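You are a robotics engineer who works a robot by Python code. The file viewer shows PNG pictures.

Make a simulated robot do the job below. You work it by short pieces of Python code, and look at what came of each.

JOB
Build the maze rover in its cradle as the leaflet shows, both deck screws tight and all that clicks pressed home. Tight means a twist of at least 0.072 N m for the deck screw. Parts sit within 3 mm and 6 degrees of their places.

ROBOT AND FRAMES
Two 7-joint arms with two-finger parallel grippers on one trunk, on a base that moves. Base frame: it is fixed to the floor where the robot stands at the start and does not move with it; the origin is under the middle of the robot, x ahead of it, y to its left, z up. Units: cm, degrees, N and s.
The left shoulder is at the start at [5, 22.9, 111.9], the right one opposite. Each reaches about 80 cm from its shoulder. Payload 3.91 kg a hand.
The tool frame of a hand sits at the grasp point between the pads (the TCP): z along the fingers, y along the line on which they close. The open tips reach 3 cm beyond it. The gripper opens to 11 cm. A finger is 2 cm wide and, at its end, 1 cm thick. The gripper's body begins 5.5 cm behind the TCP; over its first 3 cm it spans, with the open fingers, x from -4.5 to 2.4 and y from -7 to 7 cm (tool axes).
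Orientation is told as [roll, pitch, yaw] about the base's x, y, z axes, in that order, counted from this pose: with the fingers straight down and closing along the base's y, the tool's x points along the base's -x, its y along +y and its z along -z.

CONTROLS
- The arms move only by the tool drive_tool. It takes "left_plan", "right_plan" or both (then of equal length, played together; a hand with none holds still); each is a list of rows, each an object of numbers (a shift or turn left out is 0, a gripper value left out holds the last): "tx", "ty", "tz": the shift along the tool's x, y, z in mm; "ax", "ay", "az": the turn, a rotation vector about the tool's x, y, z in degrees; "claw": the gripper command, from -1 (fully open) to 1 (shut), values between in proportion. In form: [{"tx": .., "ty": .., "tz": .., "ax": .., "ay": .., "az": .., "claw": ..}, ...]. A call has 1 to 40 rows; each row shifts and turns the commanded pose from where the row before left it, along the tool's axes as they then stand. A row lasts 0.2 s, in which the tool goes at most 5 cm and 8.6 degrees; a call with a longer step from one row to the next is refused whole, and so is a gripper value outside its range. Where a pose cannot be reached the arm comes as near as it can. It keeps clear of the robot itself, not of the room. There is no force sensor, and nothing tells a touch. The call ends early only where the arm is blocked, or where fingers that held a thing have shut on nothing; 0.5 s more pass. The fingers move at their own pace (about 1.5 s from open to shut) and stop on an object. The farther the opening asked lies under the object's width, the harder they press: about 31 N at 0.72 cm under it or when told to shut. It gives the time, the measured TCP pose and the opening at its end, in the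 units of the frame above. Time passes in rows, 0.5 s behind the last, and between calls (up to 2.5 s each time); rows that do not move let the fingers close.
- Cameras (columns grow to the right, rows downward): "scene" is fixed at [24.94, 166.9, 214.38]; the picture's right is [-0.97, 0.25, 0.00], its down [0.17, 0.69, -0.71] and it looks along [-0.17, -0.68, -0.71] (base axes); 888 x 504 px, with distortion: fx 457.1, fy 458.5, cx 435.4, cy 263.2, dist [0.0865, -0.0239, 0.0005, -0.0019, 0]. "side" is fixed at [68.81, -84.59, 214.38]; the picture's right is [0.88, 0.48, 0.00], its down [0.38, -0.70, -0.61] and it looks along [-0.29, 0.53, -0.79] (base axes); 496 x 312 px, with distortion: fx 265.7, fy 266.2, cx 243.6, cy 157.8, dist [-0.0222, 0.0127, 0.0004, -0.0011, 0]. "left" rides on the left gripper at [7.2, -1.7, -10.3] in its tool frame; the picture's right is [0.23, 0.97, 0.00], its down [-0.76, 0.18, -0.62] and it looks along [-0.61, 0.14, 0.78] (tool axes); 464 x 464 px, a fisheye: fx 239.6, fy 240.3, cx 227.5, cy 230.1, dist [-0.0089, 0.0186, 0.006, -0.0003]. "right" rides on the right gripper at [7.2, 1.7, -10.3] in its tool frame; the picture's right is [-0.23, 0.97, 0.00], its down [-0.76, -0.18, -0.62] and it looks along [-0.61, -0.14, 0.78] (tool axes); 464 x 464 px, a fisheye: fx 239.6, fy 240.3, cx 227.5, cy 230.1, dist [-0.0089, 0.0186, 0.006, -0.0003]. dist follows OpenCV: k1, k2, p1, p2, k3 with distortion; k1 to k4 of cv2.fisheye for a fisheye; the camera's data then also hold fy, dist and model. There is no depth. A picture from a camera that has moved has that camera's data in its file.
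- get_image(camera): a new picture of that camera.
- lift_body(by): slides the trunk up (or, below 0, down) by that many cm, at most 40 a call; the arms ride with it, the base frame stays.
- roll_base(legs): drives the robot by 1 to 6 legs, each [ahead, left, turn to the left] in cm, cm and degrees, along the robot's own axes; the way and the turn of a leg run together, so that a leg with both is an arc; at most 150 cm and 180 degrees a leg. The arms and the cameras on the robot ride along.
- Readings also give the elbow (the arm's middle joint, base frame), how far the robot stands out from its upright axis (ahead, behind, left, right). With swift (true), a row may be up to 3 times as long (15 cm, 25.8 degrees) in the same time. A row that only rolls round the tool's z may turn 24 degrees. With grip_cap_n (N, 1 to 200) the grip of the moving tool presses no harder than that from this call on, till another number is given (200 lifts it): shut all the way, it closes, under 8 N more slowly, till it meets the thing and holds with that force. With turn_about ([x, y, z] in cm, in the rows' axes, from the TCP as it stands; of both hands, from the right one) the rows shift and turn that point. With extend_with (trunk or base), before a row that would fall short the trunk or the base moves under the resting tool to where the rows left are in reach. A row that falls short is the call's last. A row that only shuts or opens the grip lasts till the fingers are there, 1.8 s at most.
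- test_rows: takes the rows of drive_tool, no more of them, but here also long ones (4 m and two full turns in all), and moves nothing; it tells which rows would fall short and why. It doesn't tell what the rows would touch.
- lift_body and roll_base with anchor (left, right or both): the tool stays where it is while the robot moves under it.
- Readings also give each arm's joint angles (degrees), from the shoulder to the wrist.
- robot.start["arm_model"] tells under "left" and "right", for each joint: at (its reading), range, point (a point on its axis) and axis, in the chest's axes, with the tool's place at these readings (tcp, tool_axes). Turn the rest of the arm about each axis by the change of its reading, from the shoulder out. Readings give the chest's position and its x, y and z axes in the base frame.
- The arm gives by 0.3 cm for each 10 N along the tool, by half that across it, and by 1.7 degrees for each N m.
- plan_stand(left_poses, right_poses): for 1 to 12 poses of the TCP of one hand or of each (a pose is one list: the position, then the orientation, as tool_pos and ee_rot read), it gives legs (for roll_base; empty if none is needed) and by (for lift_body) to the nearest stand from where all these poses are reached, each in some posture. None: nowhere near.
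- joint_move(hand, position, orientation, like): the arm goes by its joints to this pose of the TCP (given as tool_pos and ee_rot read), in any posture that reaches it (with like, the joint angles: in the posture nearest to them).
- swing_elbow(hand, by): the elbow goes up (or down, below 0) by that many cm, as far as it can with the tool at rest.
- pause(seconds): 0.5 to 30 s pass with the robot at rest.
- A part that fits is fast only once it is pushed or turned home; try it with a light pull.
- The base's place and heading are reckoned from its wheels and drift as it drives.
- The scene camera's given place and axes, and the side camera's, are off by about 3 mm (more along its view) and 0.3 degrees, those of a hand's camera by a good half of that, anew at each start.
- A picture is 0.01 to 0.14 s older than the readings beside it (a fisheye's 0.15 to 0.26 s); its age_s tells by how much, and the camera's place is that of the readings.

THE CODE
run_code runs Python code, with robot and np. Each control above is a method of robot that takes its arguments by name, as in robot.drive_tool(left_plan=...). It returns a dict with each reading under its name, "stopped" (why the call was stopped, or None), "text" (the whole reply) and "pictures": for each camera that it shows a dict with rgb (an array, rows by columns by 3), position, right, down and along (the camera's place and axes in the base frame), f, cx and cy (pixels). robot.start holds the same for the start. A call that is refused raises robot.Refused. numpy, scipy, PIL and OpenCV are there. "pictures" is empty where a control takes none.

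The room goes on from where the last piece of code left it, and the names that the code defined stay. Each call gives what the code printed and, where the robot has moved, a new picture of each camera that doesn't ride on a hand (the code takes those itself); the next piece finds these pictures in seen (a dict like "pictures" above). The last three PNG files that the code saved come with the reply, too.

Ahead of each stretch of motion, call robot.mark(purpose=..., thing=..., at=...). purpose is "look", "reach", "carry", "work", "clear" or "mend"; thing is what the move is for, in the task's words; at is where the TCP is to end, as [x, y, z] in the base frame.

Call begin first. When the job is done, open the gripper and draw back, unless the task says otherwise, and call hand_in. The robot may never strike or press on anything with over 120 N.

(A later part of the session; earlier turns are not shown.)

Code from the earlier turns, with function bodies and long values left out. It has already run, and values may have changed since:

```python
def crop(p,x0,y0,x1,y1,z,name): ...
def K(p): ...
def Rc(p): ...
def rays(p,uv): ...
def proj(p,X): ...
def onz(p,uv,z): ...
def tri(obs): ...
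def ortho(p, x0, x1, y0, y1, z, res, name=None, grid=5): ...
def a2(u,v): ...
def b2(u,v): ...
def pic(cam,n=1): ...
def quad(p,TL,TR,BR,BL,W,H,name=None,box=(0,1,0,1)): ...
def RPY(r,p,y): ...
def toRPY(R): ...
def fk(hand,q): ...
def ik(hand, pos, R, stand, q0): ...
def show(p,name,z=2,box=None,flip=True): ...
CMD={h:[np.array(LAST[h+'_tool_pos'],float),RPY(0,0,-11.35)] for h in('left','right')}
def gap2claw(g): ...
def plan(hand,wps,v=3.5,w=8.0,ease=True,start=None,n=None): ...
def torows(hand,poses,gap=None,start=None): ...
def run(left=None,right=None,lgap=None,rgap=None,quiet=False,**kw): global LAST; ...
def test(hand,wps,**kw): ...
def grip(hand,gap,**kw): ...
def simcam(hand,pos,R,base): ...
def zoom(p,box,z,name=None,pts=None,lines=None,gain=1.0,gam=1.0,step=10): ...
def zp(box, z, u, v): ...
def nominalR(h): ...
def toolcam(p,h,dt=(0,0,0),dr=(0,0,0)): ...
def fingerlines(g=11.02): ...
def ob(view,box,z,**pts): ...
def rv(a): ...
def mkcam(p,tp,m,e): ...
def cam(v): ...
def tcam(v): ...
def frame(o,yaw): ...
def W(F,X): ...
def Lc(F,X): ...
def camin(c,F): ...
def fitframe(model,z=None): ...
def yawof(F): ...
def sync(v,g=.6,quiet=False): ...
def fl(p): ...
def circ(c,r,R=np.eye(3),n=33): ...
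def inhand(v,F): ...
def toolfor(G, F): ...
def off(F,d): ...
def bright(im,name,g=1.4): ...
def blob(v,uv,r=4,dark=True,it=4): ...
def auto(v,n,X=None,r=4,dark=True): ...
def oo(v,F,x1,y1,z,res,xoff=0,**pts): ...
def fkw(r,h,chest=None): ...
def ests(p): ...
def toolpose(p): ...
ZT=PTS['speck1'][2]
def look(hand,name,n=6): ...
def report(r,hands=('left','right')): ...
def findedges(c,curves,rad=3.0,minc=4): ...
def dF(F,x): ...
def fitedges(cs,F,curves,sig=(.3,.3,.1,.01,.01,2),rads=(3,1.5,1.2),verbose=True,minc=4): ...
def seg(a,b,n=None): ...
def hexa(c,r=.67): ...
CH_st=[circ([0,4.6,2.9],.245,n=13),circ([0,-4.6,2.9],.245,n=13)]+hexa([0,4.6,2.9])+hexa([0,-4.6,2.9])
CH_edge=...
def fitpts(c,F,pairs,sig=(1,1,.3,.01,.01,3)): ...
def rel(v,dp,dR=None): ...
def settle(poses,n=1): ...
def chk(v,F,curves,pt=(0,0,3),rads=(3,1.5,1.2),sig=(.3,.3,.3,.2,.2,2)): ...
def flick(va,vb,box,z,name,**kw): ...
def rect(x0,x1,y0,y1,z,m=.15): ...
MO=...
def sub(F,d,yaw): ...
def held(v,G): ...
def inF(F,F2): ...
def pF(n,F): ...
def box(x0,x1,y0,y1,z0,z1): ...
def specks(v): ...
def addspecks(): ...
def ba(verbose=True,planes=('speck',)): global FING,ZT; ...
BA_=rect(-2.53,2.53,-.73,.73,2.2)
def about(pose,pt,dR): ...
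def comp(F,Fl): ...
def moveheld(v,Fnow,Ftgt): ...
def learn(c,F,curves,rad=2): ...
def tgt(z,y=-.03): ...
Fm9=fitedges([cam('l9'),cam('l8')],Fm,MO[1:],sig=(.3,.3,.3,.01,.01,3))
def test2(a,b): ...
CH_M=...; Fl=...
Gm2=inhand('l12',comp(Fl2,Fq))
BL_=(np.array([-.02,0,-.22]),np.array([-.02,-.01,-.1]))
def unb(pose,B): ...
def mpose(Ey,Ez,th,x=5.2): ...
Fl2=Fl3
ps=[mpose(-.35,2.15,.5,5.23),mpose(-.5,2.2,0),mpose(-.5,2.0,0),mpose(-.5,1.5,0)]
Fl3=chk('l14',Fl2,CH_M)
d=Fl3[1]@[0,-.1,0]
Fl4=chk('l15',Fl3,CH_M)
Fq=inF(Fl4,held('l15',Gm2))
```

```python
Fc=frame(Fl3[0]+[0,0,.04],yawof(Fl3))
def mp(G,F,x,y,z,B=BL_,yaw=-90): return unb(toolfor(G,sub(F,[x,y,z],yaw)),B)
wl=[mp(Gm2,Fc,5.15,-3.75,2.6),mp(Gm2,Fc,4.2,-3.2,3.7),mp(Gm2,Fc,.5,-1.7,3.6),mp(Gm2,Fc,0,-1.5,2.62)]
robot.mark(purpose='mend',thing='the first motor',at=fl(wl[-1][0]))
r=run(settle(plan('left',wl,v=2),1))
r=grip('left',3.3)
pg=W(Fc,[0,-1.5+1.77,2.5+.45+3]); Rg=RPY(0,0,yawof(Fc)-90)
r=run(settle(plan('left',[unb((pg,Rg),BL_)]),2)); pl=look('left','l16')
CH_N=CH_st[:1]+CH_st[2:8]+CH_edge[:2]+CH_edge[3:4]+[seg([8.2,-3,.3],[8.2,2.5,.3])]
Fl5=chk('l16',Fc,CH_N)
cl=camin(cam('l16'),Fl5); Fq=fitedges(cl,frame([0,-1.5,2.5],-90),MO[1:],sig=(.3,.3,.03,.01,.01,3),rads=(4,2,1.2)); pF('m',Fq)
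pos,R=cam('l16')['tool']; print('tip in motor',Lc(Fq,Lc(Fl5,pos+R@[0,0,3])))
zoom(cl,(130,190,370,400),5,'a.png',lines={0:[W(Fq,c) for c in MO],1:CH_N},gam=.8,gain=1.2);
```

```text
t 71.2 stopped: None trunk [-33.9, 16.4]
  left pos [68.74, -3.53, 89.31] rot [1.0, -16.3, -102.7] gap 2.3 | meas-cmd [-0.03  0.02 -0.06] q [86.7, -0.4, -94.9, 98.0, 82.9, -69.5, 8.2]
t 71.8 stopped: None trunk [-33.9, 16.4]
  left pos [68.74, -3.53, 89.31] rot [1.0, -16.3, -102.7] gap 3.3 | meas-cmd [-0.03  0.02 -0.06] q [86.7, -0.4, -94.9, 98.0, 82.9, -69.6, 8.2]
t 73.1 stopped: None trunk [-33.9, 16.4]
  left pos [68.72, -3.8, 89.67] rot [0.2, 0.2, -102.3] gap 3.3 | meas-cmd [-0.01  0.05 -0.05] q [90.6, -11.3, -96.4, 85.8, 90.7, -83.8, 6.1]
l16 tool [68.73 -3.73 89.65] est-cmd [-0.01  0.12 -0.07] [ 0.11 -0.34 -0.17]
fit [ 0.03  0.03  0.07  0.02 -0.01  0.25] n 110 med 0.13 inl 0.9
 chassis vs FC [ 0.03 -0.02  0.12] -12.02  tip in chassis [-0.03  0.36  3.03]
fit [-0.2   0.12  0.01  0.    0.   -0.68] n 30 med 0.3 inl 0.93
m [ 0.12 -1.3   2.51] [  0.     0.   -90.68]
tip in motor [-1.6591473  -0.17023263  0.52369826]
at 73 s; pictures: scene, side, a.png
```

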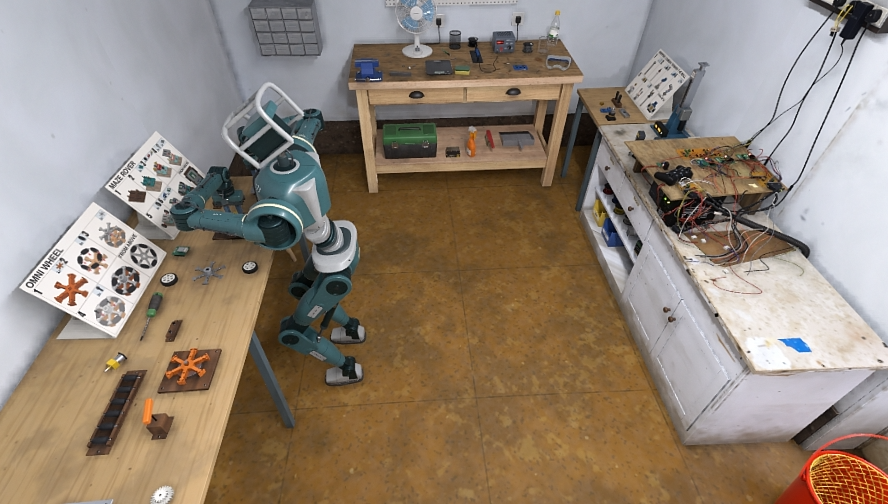

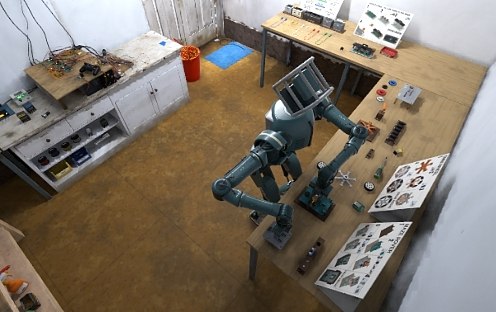

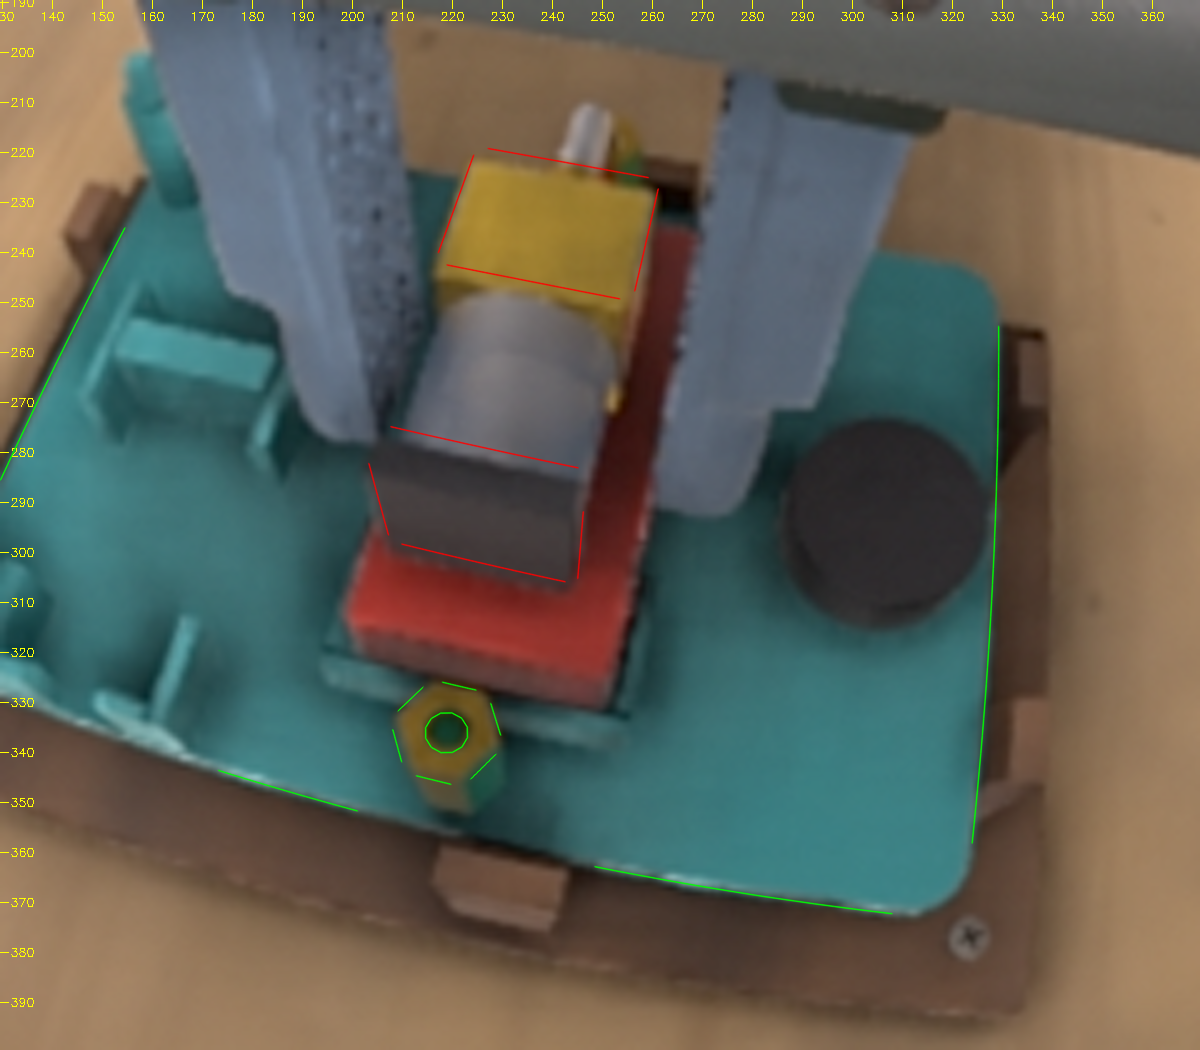

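```python
for sz in(.01,.5):
    Fq=fitedges(cl,frame([.1,-1.1,2.5],-90),MO[1:],sig=(.3,.3,sz,.01,.01,3),rads=(2,1.5,1.2)); pF('m',Fq); print('tip in motor',Lc(Fq,Lc(Fl5,pos+R@[0,0,3])))
for v in('l8','l9'):
    Fx=fitedges(cam(v),Fm9,MO[1:],sig=(.3,.3,.5,.01,.01,3),rads=(2,1.5,1.2)); print(v,Fx[0]); pF('G',inhand(v,Fx))
for v,Fx in(('l11',Fl),('l14',Fl3)):
    pF('batt '+v,fitedges(camin(cam(v),Fx),frame([0,0,.3],-90),BA_,sig=(.3,.3,.5,.01,.01,3)))
zoom(cl,(190,200,280,335),9,'a.png',lines={0:[W(Fq,c) for c in MO],3:box(-1.7,1.7,-3.45,3.45,2.5,2.5)[:1]},gam=.8,gain=1.2);
```

```text
fit [ 0.05  0.02 -0.    0.    0.   -0.14] n 50 med 0.19 inl 0.82
m [ 0.12 -1.15  2.5 ] [  0.     0.   -90.14]
tip in motor [-1.50898394 -0.14744116  0.5305436 ]
fit [ 0.09  0.04 -0.1   0.    0.   -0.01] n 49 med 0.23 inl 0.98
m [ 0.14 -1.19  2.4 ] [  0.     0.   -90.01]
tip in motor [-1.5539458  -0.16699224  0.63427796]
fit [ 0.02 -0.   -0.02  0.    0.   -0.1 ] n 52 med 0.15 inl 1.0
l8 [89.33886247 35.18645563 79.936965  ]
G [-2.25  0.07  6.79] [-179.79   -0.16  178.42]
fit [-0.01  0.    0.01  0.    0.    0.08] n 52 med 0.19 inl 0.94
l9 [89.33621547 35.21842508 79.97001579]
G [-1.45 -0.03  3.41] [179.82   0.17 179.48]
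fit [ 0.1  -0.08 -0.17  0.   -0.    0.03] n 46 med 0.12 inl 1.0
batt l11 [-0.08 -0.1   0.13] [  0.    -0.   -89.97]
fit [ 0.2  -0.11 -0.14  0.   -0.   -0.1 ] n 46 med 0.15 inl 1.0
batt l14 [-0.11 -0.2   0.16] [  0.   -0.  -90.1]
at 73 s; pictures: a.png
```

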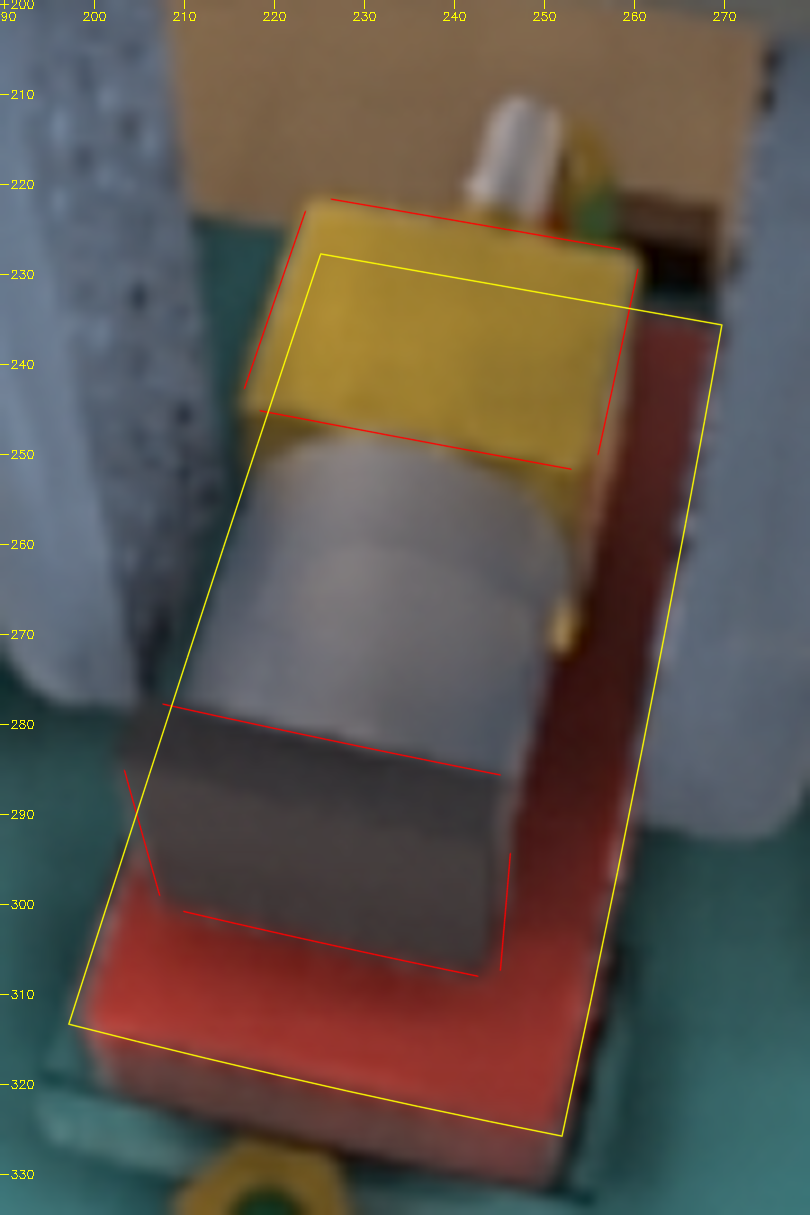

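```python
P1=rel('l16',Fl5[1]@[.13,.24,-.05])
r=run([P1,P1,P1],lgap={2:0}); pl=look('left','l17')
Fl6=chk('l17',Fl5,CH_N); cl=camin(cam('l17'),Fl6)
MV=[seg([.95,-.7,2.4],[.95,1.05,2.4]),seg([-.95,-.7,2.4],[-.95,1.05,2.4])]+MO[4:]
Fq=fitedges(cl,frame([.12,-1.2,2.39],-90),MV,sig=(.3,.3,.02,.01,.01,1),rads=(3,1.5,1.2)); pF('m',Fq); Gm=inhand('l17',comp(Fl6,Fq)); pF('Gm',Gm)
zoom(cl,(190,200,280,335),7,'b.png',lines={0:[W(Fq,c) for c in MV]},gam=.8,gain=1.2)
assert -1.92<Gm[0][0]<-1.65
BL_=(np.array([-.02,.03,-.18]),np.array([.05,-.1,-.15]))
Fc=frame(Fl6[0],yawof(Fl6))
wl=[mp(Gm,Fc,.5,-1.4,3.4),mp(Gm,Fc,4.6,-3.8,3.4),mp(Gm,Fc,5.2,-4.13,2.25)]
robot.mark(purpose='carry',thing='the first motor',at=fl(wl[-1][0]-[0,0,1.95]))
r=run(settle(plan('left',wl,v=2),2)); pl=look('left','l18')
Fl=chk('l18',Fc,CH_M); G=fitedges(tcam('l18'),Gm,MV,sig=(.3,.3,.02,.01,.01,1)); Fq=inF(Fl,held('l18',G)); pF('m',Fq); print(W(Fq,[[-3.6,0,0],[.93,0,0]]).round(2))
zoom(camin(cam('l18'),Fl),(180,200,290,345),7,'a.png',lines={0:[W(Fq,c) for c in MV],3:box(3.95,6.45,-.4,.4,1.95,1.95)[:1]},gam=.8,gain=1.2);
```

```text
t 74.2 stopped: None trunk [-33.9, 16.4]
  left pos [68.94, -3.71, 89.47] rot [0.2, 0.1, -102.3] gap 2.3 | meas-cmd [ 0.03 -0.07 -0.2 ] q [90.4, -11.0, -96.5, 85.9, 90.6, -83.7, 5.9]
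l17 tool [68.92 -3.65 89.51] est-cmd [ 0.01 -0.01 -0.16] [ 0.05 -0.28 -0.17]
fit [-0.06 -0.01 -0.02  0.05 -0.01 -0.1 ] n 111 med 0.12 inl 0.89
 chassis vs FC [-0.04 -0.03  0.1 ] -12.12  tip in chassis [0.21 0.5  2.91]
fit [ 0.    0.09  0.   -0.    0.    0.03] n 44 med 0.24 inl 0.91
m [ 0.21 -1.2   2.39] [ -0.     0.   -89.97]
Gm [-1.7   0.    3.52] [179.77   0.05 179.74]
t 75.9 stopped: None trunk [-33.9, 16.4]
  left pos [73.24, -7.43, 89.46] rot [0.2, 0.2, -102.3] gap 2.3 | meas-cmd [ 0.03  0.12 -0.13] q [89.0, -17.1, -95.6, 68.0, 90.8, -84.8, -5.8]
l18 tool [73.29 -7.48 89.44] est-cmd [ 0.07  0.07 -0.15] [ 0.09 -0.06 -0.04]
fit [ 0.1  -0.06 -0.03  0.04  0.14  0.09] n 126 med 0.2 inl 0.77
 chassis vs FC [ 0.06 -0.1   0.07] -12.03  tip in chassis [ 5.17 -2.28  2.89]
fit [-0.01  0.03 -0.   -0.    0.   -0.03] n 45 med 0.23 inl 0.93
m [ 5.2  -3.97  2.37] [  0.17   0.07 -90.06]
[[ 5.2  -0.37  2.37]
 [ 5.19 -4.9   2.36]]
at 76 s; pictures: scene, side, b.png, a.png
```

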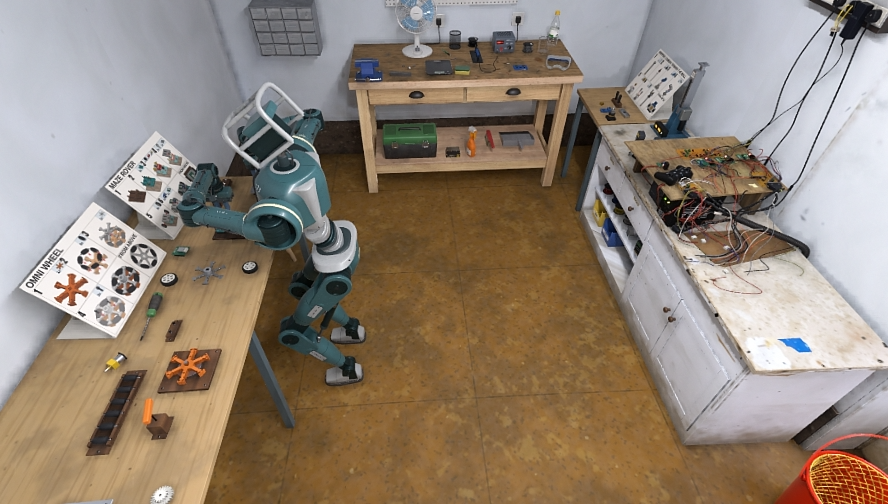

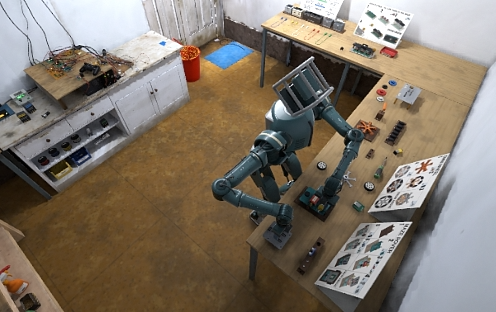

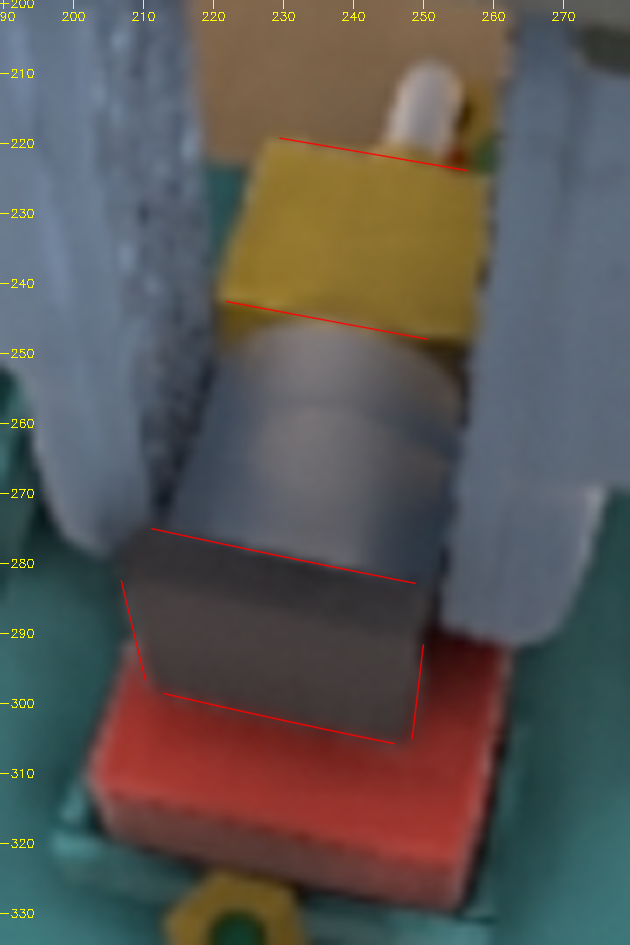

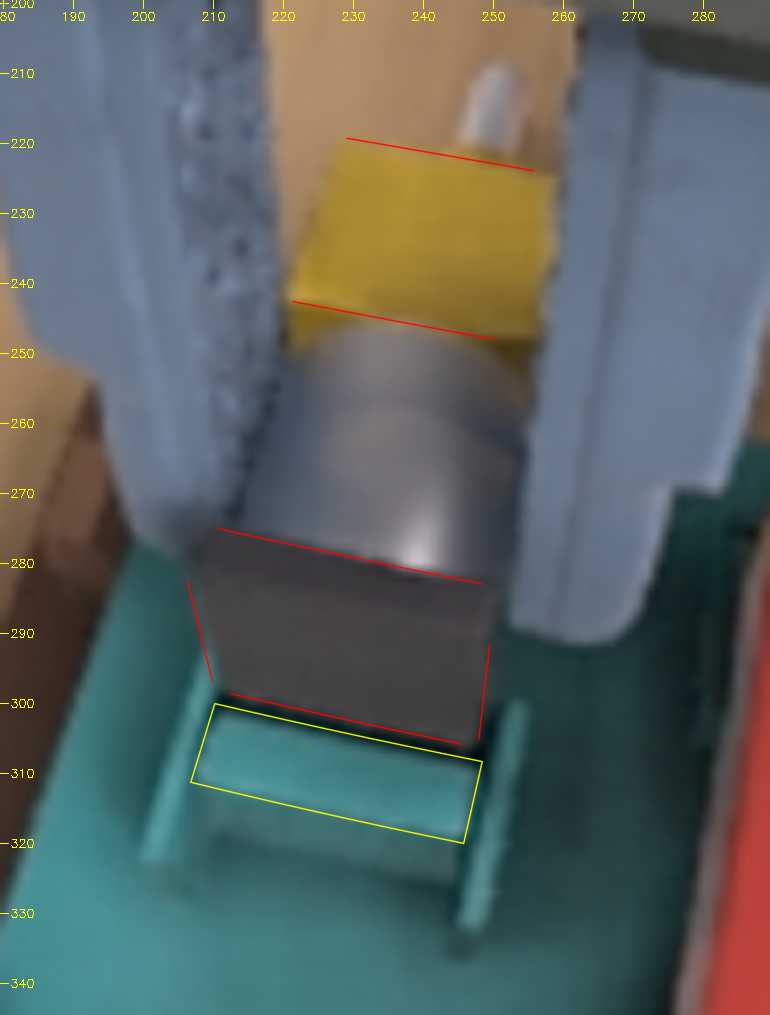

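```python
Gm=G
def mlook(v,F,curves,Gm,MV,box_=(180,200,290,345)):
    look('left',v); Fn=chk(v,F,curves); G=fitedges(tcam(v),Gm,MV,sig=(.3,.3,.1,.01,5,1)); pF('slip',inF(Gm,G)); Fq=inF(Fn,held(v,G)); pF('m',Fq); print(W(Fq,[[-3.6,0,0],[.93,0,0]]).round(2).tolist())
    zoom(camin(cam(v),Fn),box_,6,'a.png',lines={0:[W(Fq,c) for c in MV]},gam=.8,gain=1.2); return Fn,Fq
MV2=learn(tcam('l18'),Gm,MV)
d=Fl[1]@[0,-.16,0]
r=run(settle([rel('l18',d+[0,0,-z]) for z in(.1,.3,.75)],2))
Fl2,Fq=mlook('l19',Fl,CH_M,Gm,MV2)
```

```text
t 77.2 stopped: None trunk [-33.9, 16.4]
  left pos [73.13, -7.7, 88.81] rot [0.2, 0.1, -102.3] gap 2.3 | meas-cmd [-0.05  0.01 -0.03] q [88.2, -17.5, -96.1, 67.5, 90.2, -84.3, -5.8]
l19 tool [73.18 -7.66 88.82] est-cmd [-0.    0.04 -0.02] [ 0.05 -0.1  -0.03]
fit [-0.07 -0.03  0.14  0.06  0.08 -0.19] n 126 med 0.21 inl 0.82
 chassis vs FC [-0.02 -0.13  0.21] -12.22  tip in chassis [ 5.19 -2.43  2.13]
fit [-0.11 -0.06  0.07  0.    0.97 -0.06] n 43 med 0.23 inl 0.93
slip [-0.11 -0.06  0.07] [-0.    0.97 -0.06]
m [ 5.16 -4.02  1.68] [  0.28   0.96 -89.92]
[[5.16, -0.42, 1.74], [5.17, -4.95, 1.67]]
at 77 s; pictures: scene, side, a.png
```

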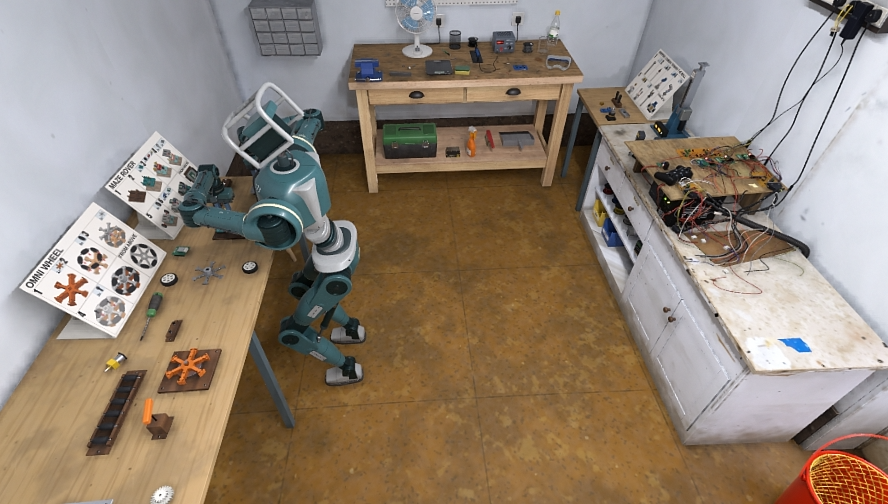

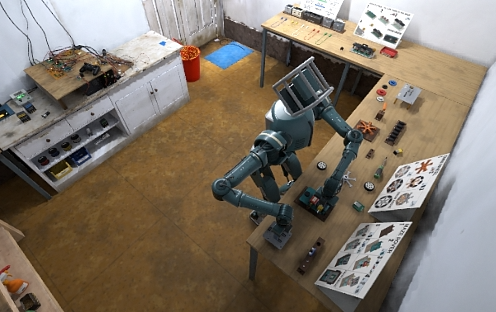

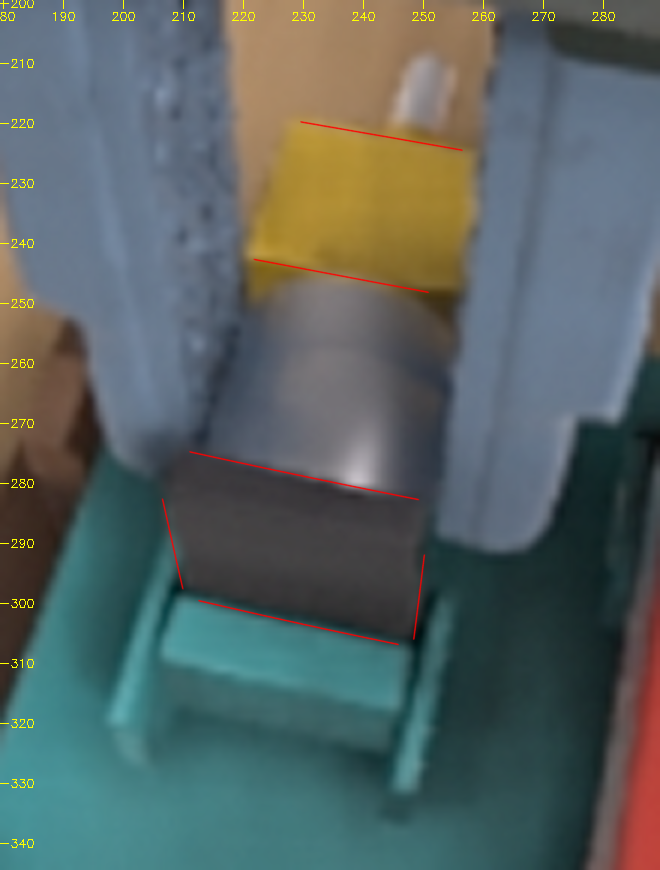

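```python
MV3=MV2[:3]+[c[len(c)//2:] for c in MV2[4:]]
d=Fl[1]@[0,.04,0]
r=run(settle([rel('l19',d+[0,0,-z]) for z in(.55,)],2))
Fl3,Fq=mlook('l20',Fl2,CH_M,Gm,MV3)
if Fq[0][2]<1.2 and abs(Fq[1][2,0])<.04:
    r=run(settle([rel('l20',np.array([0,0,-z])) for z in(.45,.85)],2))
    Fl3,Fq=mlook('l21',Fl3,CH_M,Gm,MV3)
```

```text
t 78.1 stopped: None trunk [-33.9, 16.4]
  left pos [73.21, -7.54, 88.24] rot [0.1, 0.1, -102.2] gap 2.3 | meas-cmd [ 0.02  0.13 -0.05] q [87.8, -17.4, -96.7, 67.4, 90.2, -83.7, -5.9]
l20 tool [73.22 -7.57 88.24] est-cmd [ 0.03  0.1  -0.05] [0.06 0.02 0.04]
fit [-0.01  0.02 -0.14  0.07  0.05  0.13] n 126 med 0.21 inl 0.77
 chassis vs FC [-0.03 -0.1   0.07] -12.09  tip in chassis [ 5.21 -2.37  1.7 ]
fit [ 0.01 -0.01 -0.01 -0.   -0.07 -0.12] n 29 med 0.2 inl 0.86
slip [ 0.01 -0.01 -0.01] [ 0.   -0.07 -0.12]
m [ 5.23 -4.07  1.17] [  0.22  -0.16 -90.04]
[[5.24, -0.47, 1.16], [5.23, -5.0, 1.17]]
t 79.0 stopped: None trunk [-33.9, 16.4]
  left pos [73.08, -7.51, 87.45] rot [0.1, 0.2, -102.2] gap 2.3 | meas-cmd [-0.11  0.16  0.01] q [86.9, -17.6, -97.4, 67.0, 89.6, -83.1, -6.1]
l21 tool [73.16 -7.54 87.41] est-cmd [-0.03  0.13 -0.02] [ 0.12  0.06 -0.01]
fit [-0.06  0.01  0.01  0.06  0.05 -0.05] n 122 med 0.23 inl 0.8
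 chassis vs FC [-0.09 -0.09  0.08] -12.13  tip in chassis [ 5.22 -2.36  0.87]
fit [ 0.   -0.    0.    0.   -0.03 -0.13] n 28 med 0.19 inl 0.89
slip [ 0. -0.  0.] [ 0.   -0.03 -0.13]
m [ 5.24 -4.05  0.35] [  0.21  -0.13 -90.05]
[[5.25, -0.45, 0.35], [5.24, -4.98, 0.36]]
at 79 s; pictures: scene, side, a.png
```

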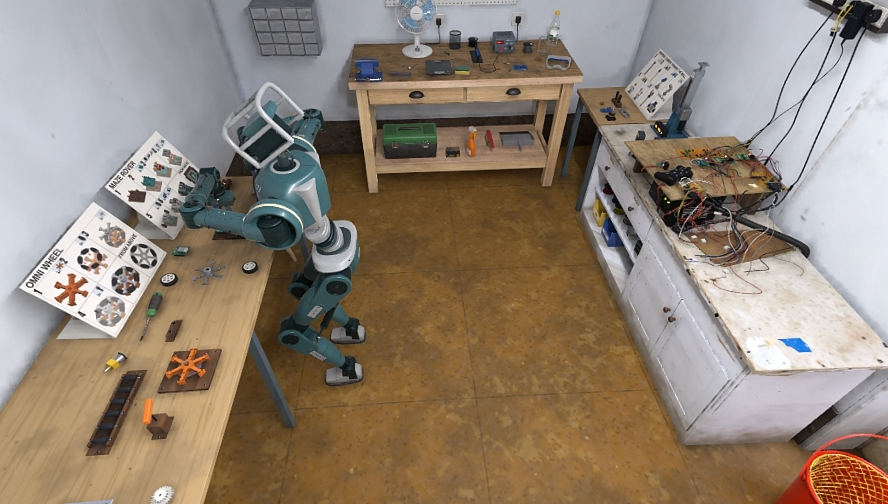

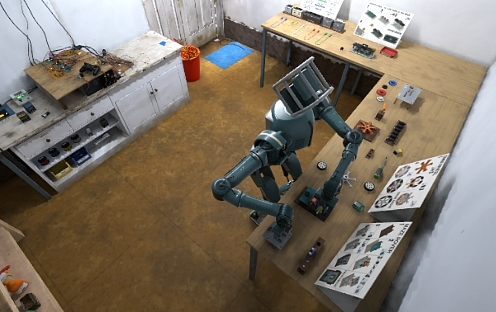

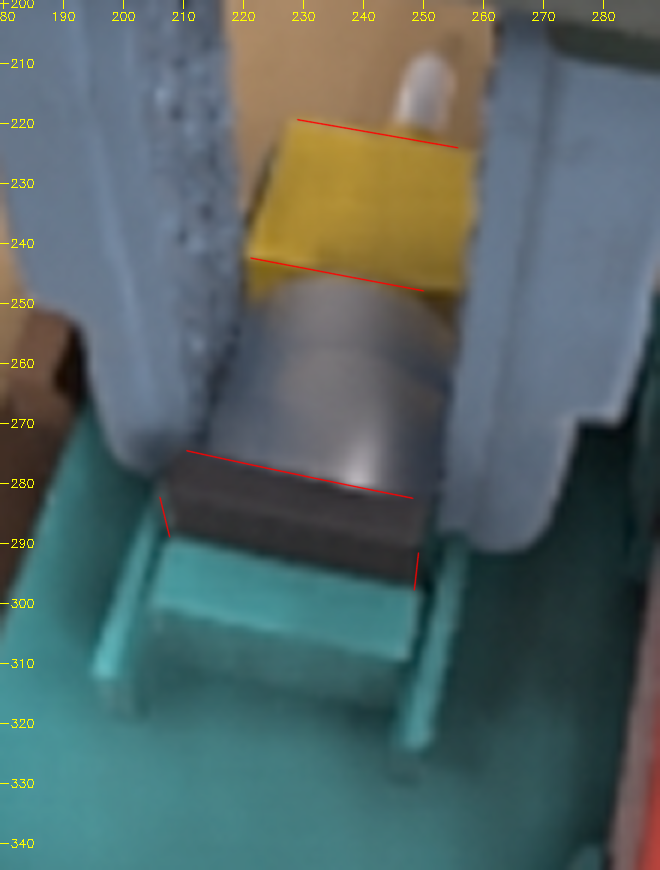

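```python
robot.mark(purpose='work',thing='the first motor',at=fl(CMD['left'][0]))
r=run(settle([rel('l21',np.array([0,0,-z])) for z in(.35,.65)],1))
Fl4,Fq=mlook('l22',Fl3,CH_M,Gm,MV3)
r=run(settle([rel('l22',np.array([0,0,z])) for z in(.65,1.15)],2))
Fl5,Fq=mlook('l23',off(Fl4,[0,0,.1]),CH_M,Gm,MV3)
flick('l22','l23',(150,195,400,420),3,'a.png')
```

```text
t 79.7 stopped: None trunk [-33.9, 16.4]
  left pos [73.08, -7.5, 87.43] rot [0.3, -0.1, -102.3] gap 2.3 | meas-cmd [-0.11  0.17  0.64] q [86.7, -17.4, -97.3, 67.2, 89.3, -82.9, -6.1]
l22 tool [73.2  -7.54 87.37] est-cmd [0.01 0.13 0.58] [-0.12  0.   -0.07]
fit [ 0.04  0.01 -0.03  0.06  0.03 -0.06] n 123 med 0.2 inl 0.8
 chassis vs FC [-0.05 -0.08  0.05] -12.19  tip in chassis [ 5.22 -2.36  0.87]
fit [ 0.02 -0.02 -0.01 -0.   -0.1   0.11] n 28 med 0.23 inl 0.93
slip [ 0.02 -0.02 -0.01] [-0.   -0.1   0.11]
m [ 5.22 -4.08  0.35] [  0.35  -0.49 -89.82]
[[5.21, -0.48, 0.32], [5.23, -5.01, 0.36]]
t 80.6 stopped: None trunk [-33.9, 16.4]
  left pos [73.15, -7.57, 87.99] rot [0.3, 0.2, -102.3] gap 2.3 | meas-cmd [-0.04  0.1   0.05] q [88.2, -17.5, -97.7, 67.4, 90.8, -82.8, -5.9]
l23 tool [73.24 -7.58 87.94] est-cmd [0.05 0.09 0.01] [ 0.05 -0.14 -0.  ]
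fit [ 0.05 -0.04 -0.02  0.04 -0.06  0.05] n 127 med 0.2 inl 0.8
 chassis vs FC [-0.   -0.12  0.13] -12.14  tip in chassis [ 5.22 -2.35  1.35]
fit [ 0.    0.02  0.   -0.    0.15  0.09] n 29 med 0.18 inl 0.93
slip [0.   0.02 0.  ] [0.   0.15 0.09]
m [ 5.26 -4.04  0.84] [  0.4   -0.08 -89.83]
[[5.25, -0.44, 0.84], [5.27, -4.97, 0.84]]
at 81 s; pictures: scene, side, a.png
```

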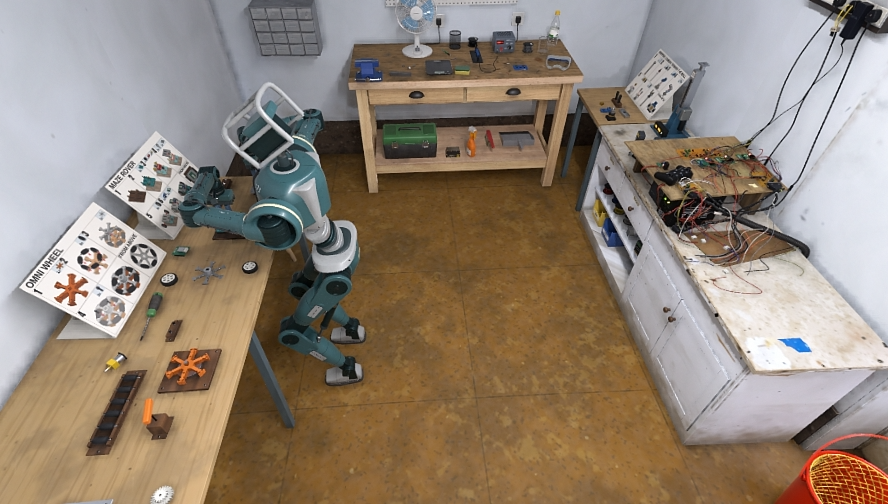

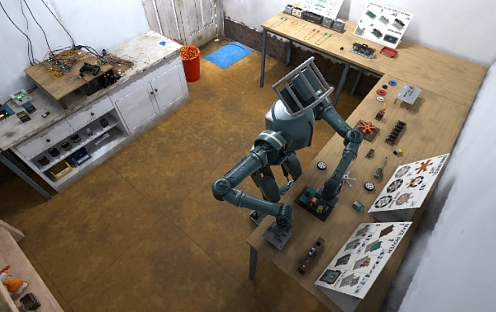

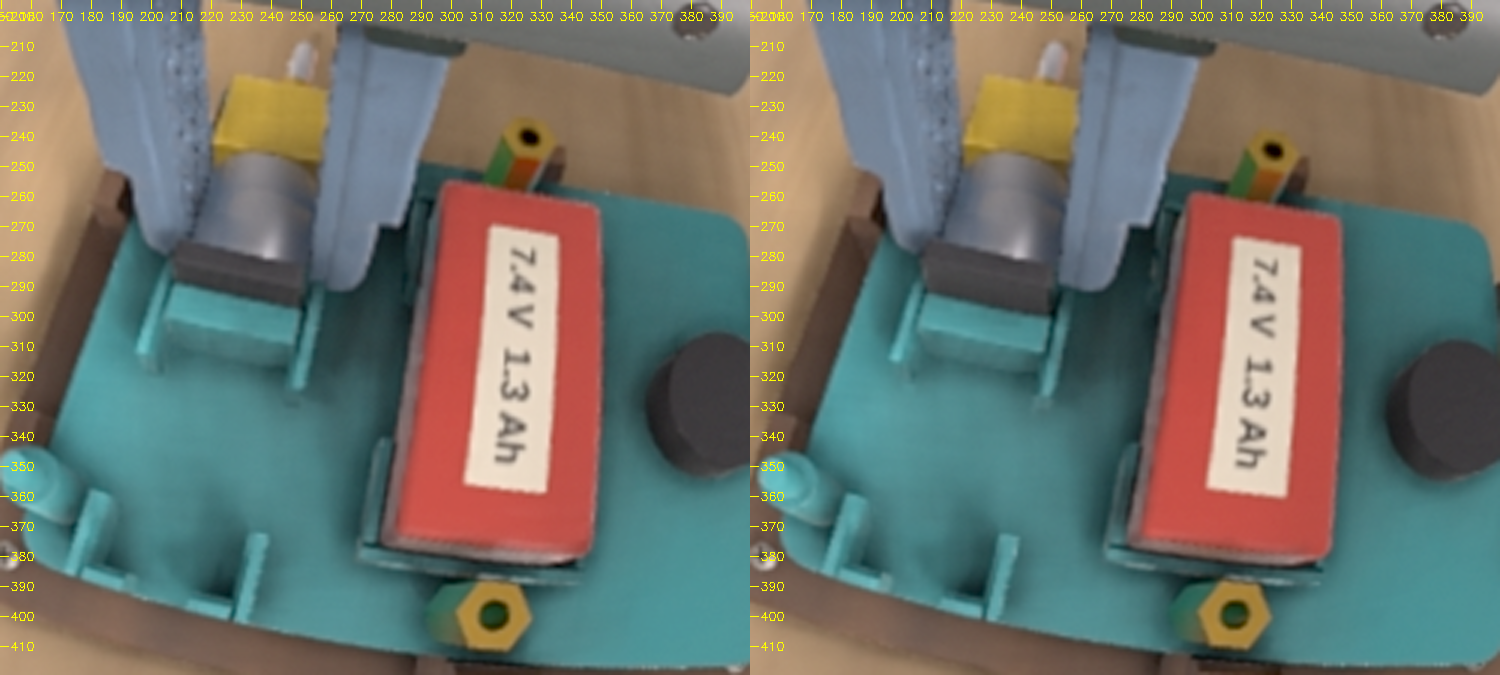

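```python
P1=rel('l23',np.array([0,0,-.55]))
robot.mark(purpose='clear',thing='the first motor',at=fl(P1[0]+[0,0,4]))
r=run([P1,P1],lgap={1:3.0})
ims=[ortho(cam(v),98,112,49,63,ZT+2.35,50,grid=1) for v in('l2','l3')]
bright(np.hstack(ims),'a.png',1.1)
```

```text
t 81.3 stopped: None trunk [-33.9, 16.4]
  left pos [73.22, -7.69, 87.4] rot [0.3, 0.2, -102.2] gap 3.0 | meas-cmd [ 0.03 -0.02  0.01] q [87.5, -17.8, -98.1, 66.9, 90.4, -82.4, -6.0]
at 81 s; pictures: scene, side, a.png
```

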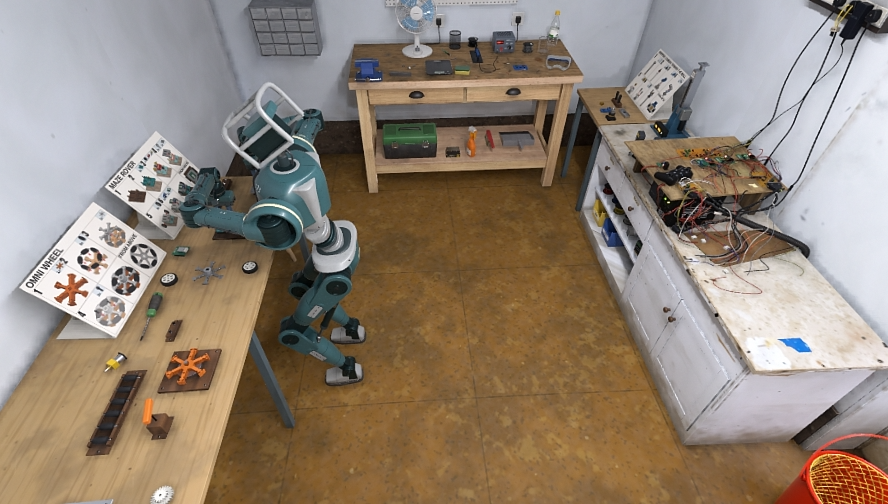

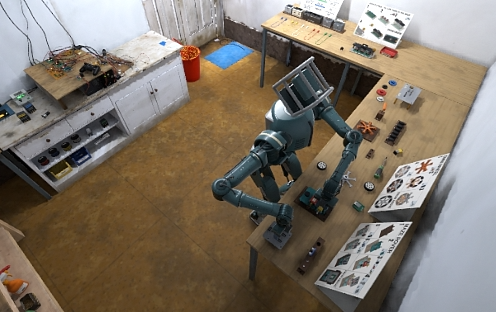

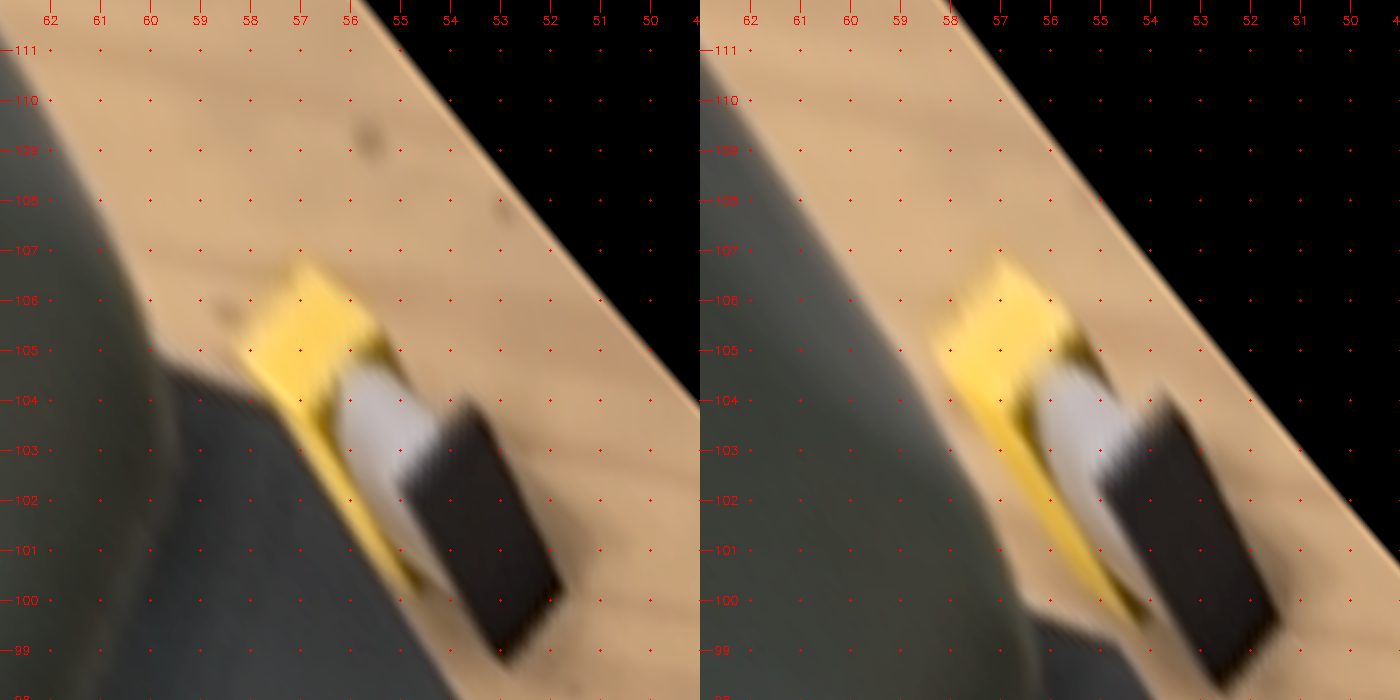

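```python
FMb=frame([105.2,56.7,79.97],50)
p0,R0=CMD['left']; pa=W(FMb,[-1.77,0,7]); Ra=RPY(0,0,-130)
wl=[(p0+[0,.1,3.5],R0),(p0+[4,10,7],R0),((90,40,95),RPY(0,0,-118)),(pa+[-2,-1,3],Ra),(pa,Ra)]
test('left',wl+[(pa-[0,0,3.5],Ra)])
```

```text
every row is in reach
at 81 s; pictures: scene, side
```

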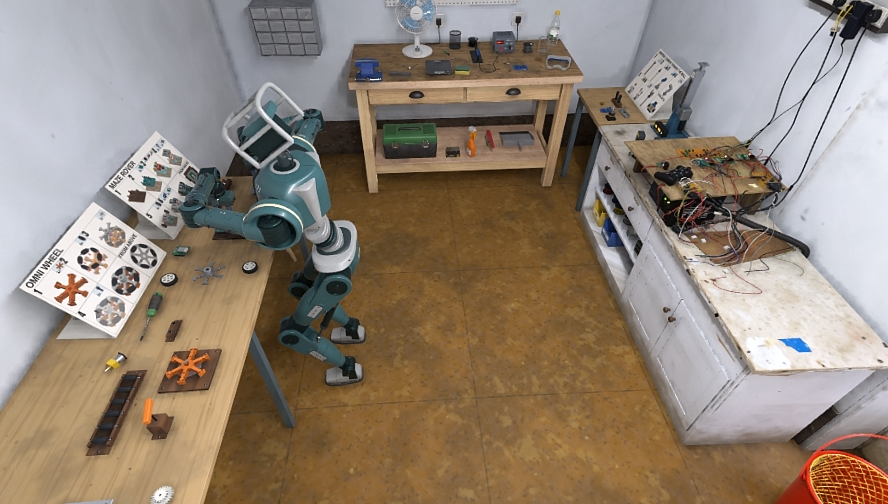

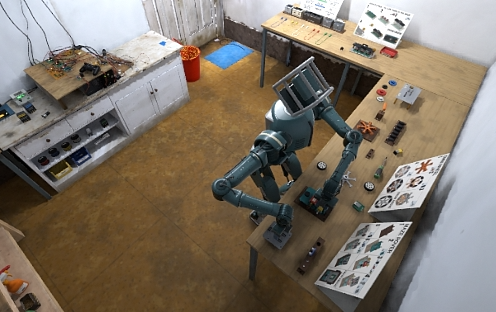

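```python
robot.mark(purpose='reach',thing='the second motor',at=fl(pa-[0,0,3.5]))
r=run(settle(plan('left',wl,v=4),2),lgap={4:3.8}); pl=look('left','l24')
print(r['left_elbow'])
bright(ortho(camin(cam('l24'),FMb),-5.5,5.5,-3,3,2.4,90,grid=1),'a.png',1.1); show(pl,'b.png')
```

```text
t 86.2 stopped: None trunk [-33.9, 16.4]
  left pos [104.12, 55.15, 87.02] rot [0.0, -0.1, -130.4] gap 3.8 | meas-cmd [ 0.06 -0.19  0.05] q [84.5, 47.6, -92.5, 40.8, 92.6, -82.9, -125.8]
l24 tool [104.19  55.23  87.07] est-cmd [ 0.13 -0.12  0.1 ] [-0.08  0.05 -0.36]
[74.11, 55.43, 109.74]
at 86 s; pictures: scene, side, a.png, b.png
```

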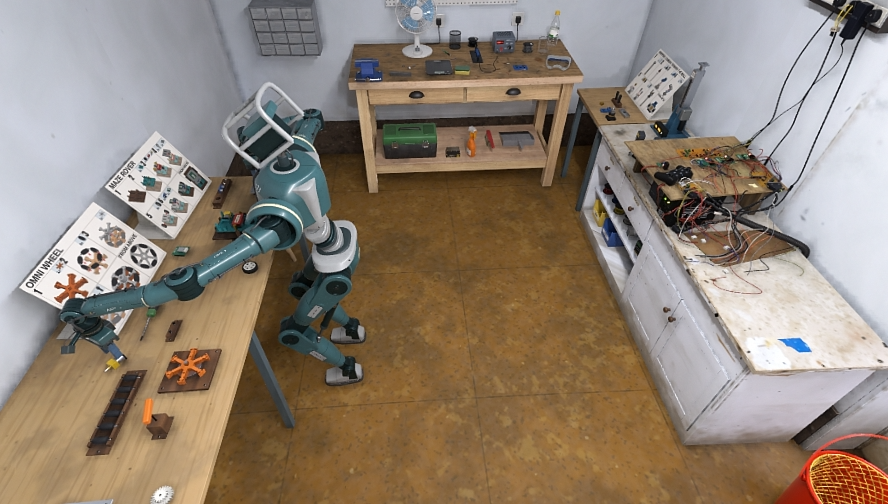

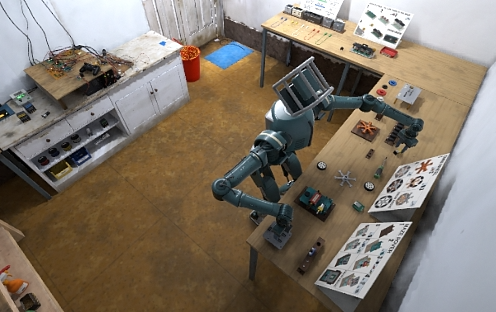

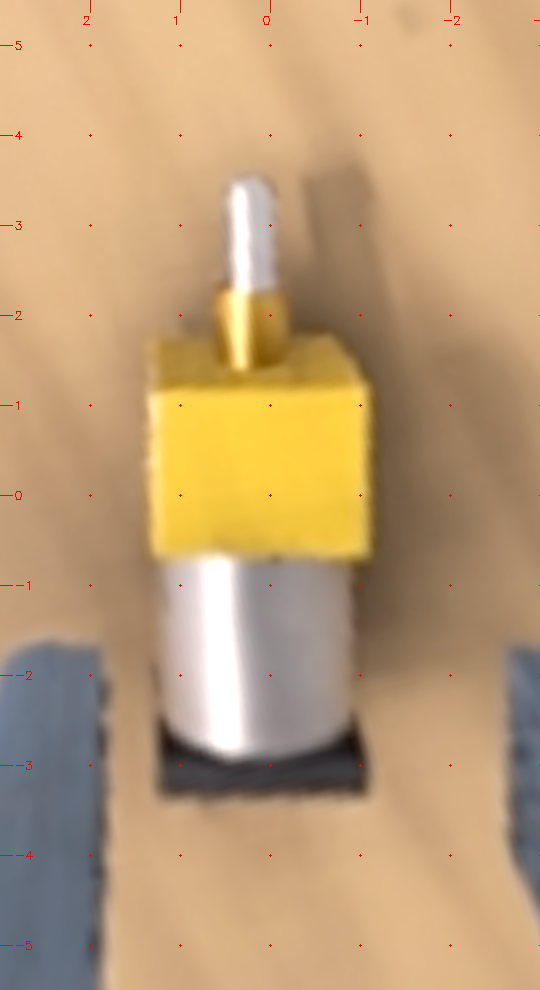

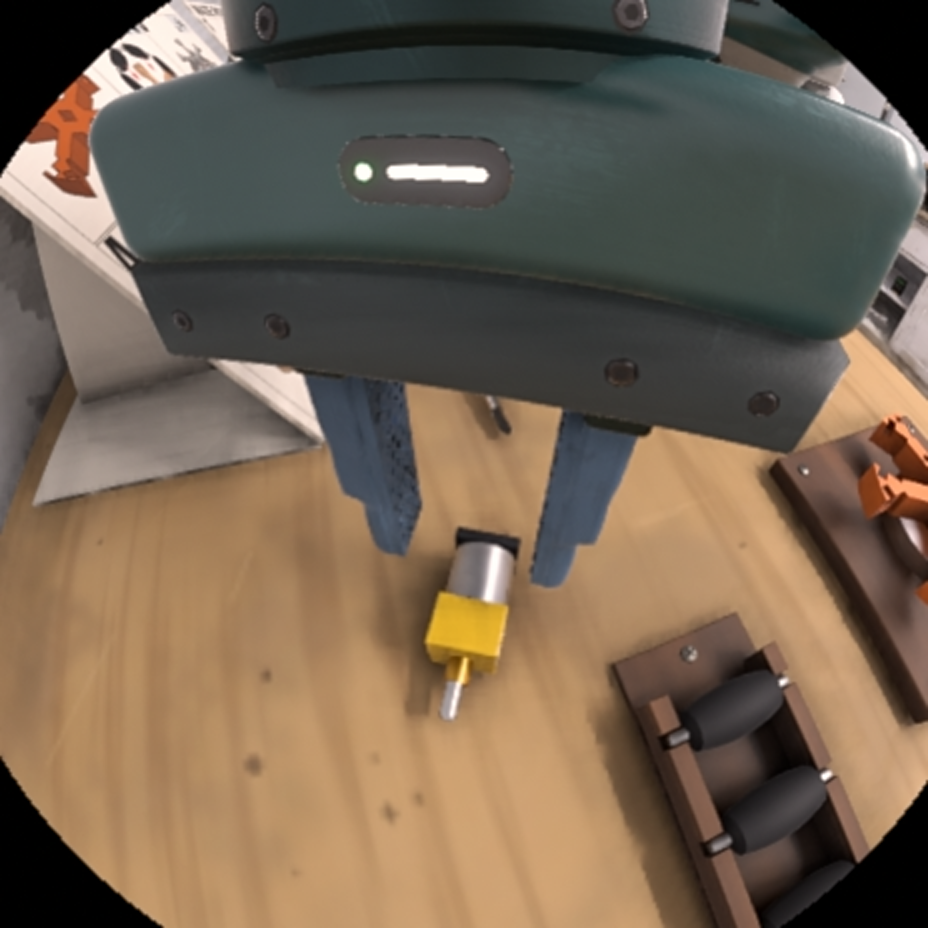

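```python
MB=rect(-.94,.94,-1.2,1.2,2.4)+[seg([-3.6,-1.0,2.37],[-3.6,1.0,2.37]),seg([.94,-1.1,0],[.94,-.65,0]),seg([.94,.5,0],[.94,1.1,0]),seg([2,.28,1.2],[3,.28,1.2]),seg([2,-.28,1.2],[3,-.28,1.2])]
FMb=fitedges(cam('l24'),off(FMb,[.25,.1,0]),MB,sig=(.3,.3,.1,.01,.01,3),rads=(2,1.5,1.2)); print(FMb[0],yawof(FMb))
def goto(v,pose):
    pos,R=cam(v)['tool']; return rel(v,pose[0]-pos,pose[1]@R.T)
P1=goto('l24',(W(FMb,[-1.75,0,3.5]),RPY(0,0,yawof(FMb)-180)))
r=run(settle(plan('left',[P1],v=1.5),2)); pl=look('left','l25')
Fx=fitedges(cam('l25'),FMb,MB,sig=(.3,.3,.1,.01,.01,3),rads=(2.5,1.5,1.2)); print(Fx[0]); pF('G',inhand('l25',Fx))
zoom(camin(cam('l25'),Fx),(180,230,290,370),7,'a.png',lines=MB);
```

```text
fit [-0.02  0.02  0.01 -0.    0.    0.54] n 48 med 0.17 inl 0.94
[105.25640601  56.95941537  79.98303028] 50.543241091268825
t 87.6 stopped: None trunk [-33.9, 16.4]
  left pos [104.21, 55.67, 83.66] rot [-0.2, 0.5, -129.3] gap 3.8 | meas-cmd [ 0.19 -0.06  0.28] q [80.3, 45.9, -91.7, 37.3, 92.3, -79.2, -126.6]
l25 tool [104.24  55.7   83.58] est-cmd [ 0.22 -0.03  0.19] [ 0.44 -0.13 -0.23]
fit [ 0.01 -0.03  0.05 -0.    0.   -0.29] n 50 med 0.26 inl 0.9
[105.28675501  56.94940335  80.03413792]
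G [1.6  0.03 3.56] [179.81  -0.52   0.43]
at 88 s; pictures: scene, side, a.png
```

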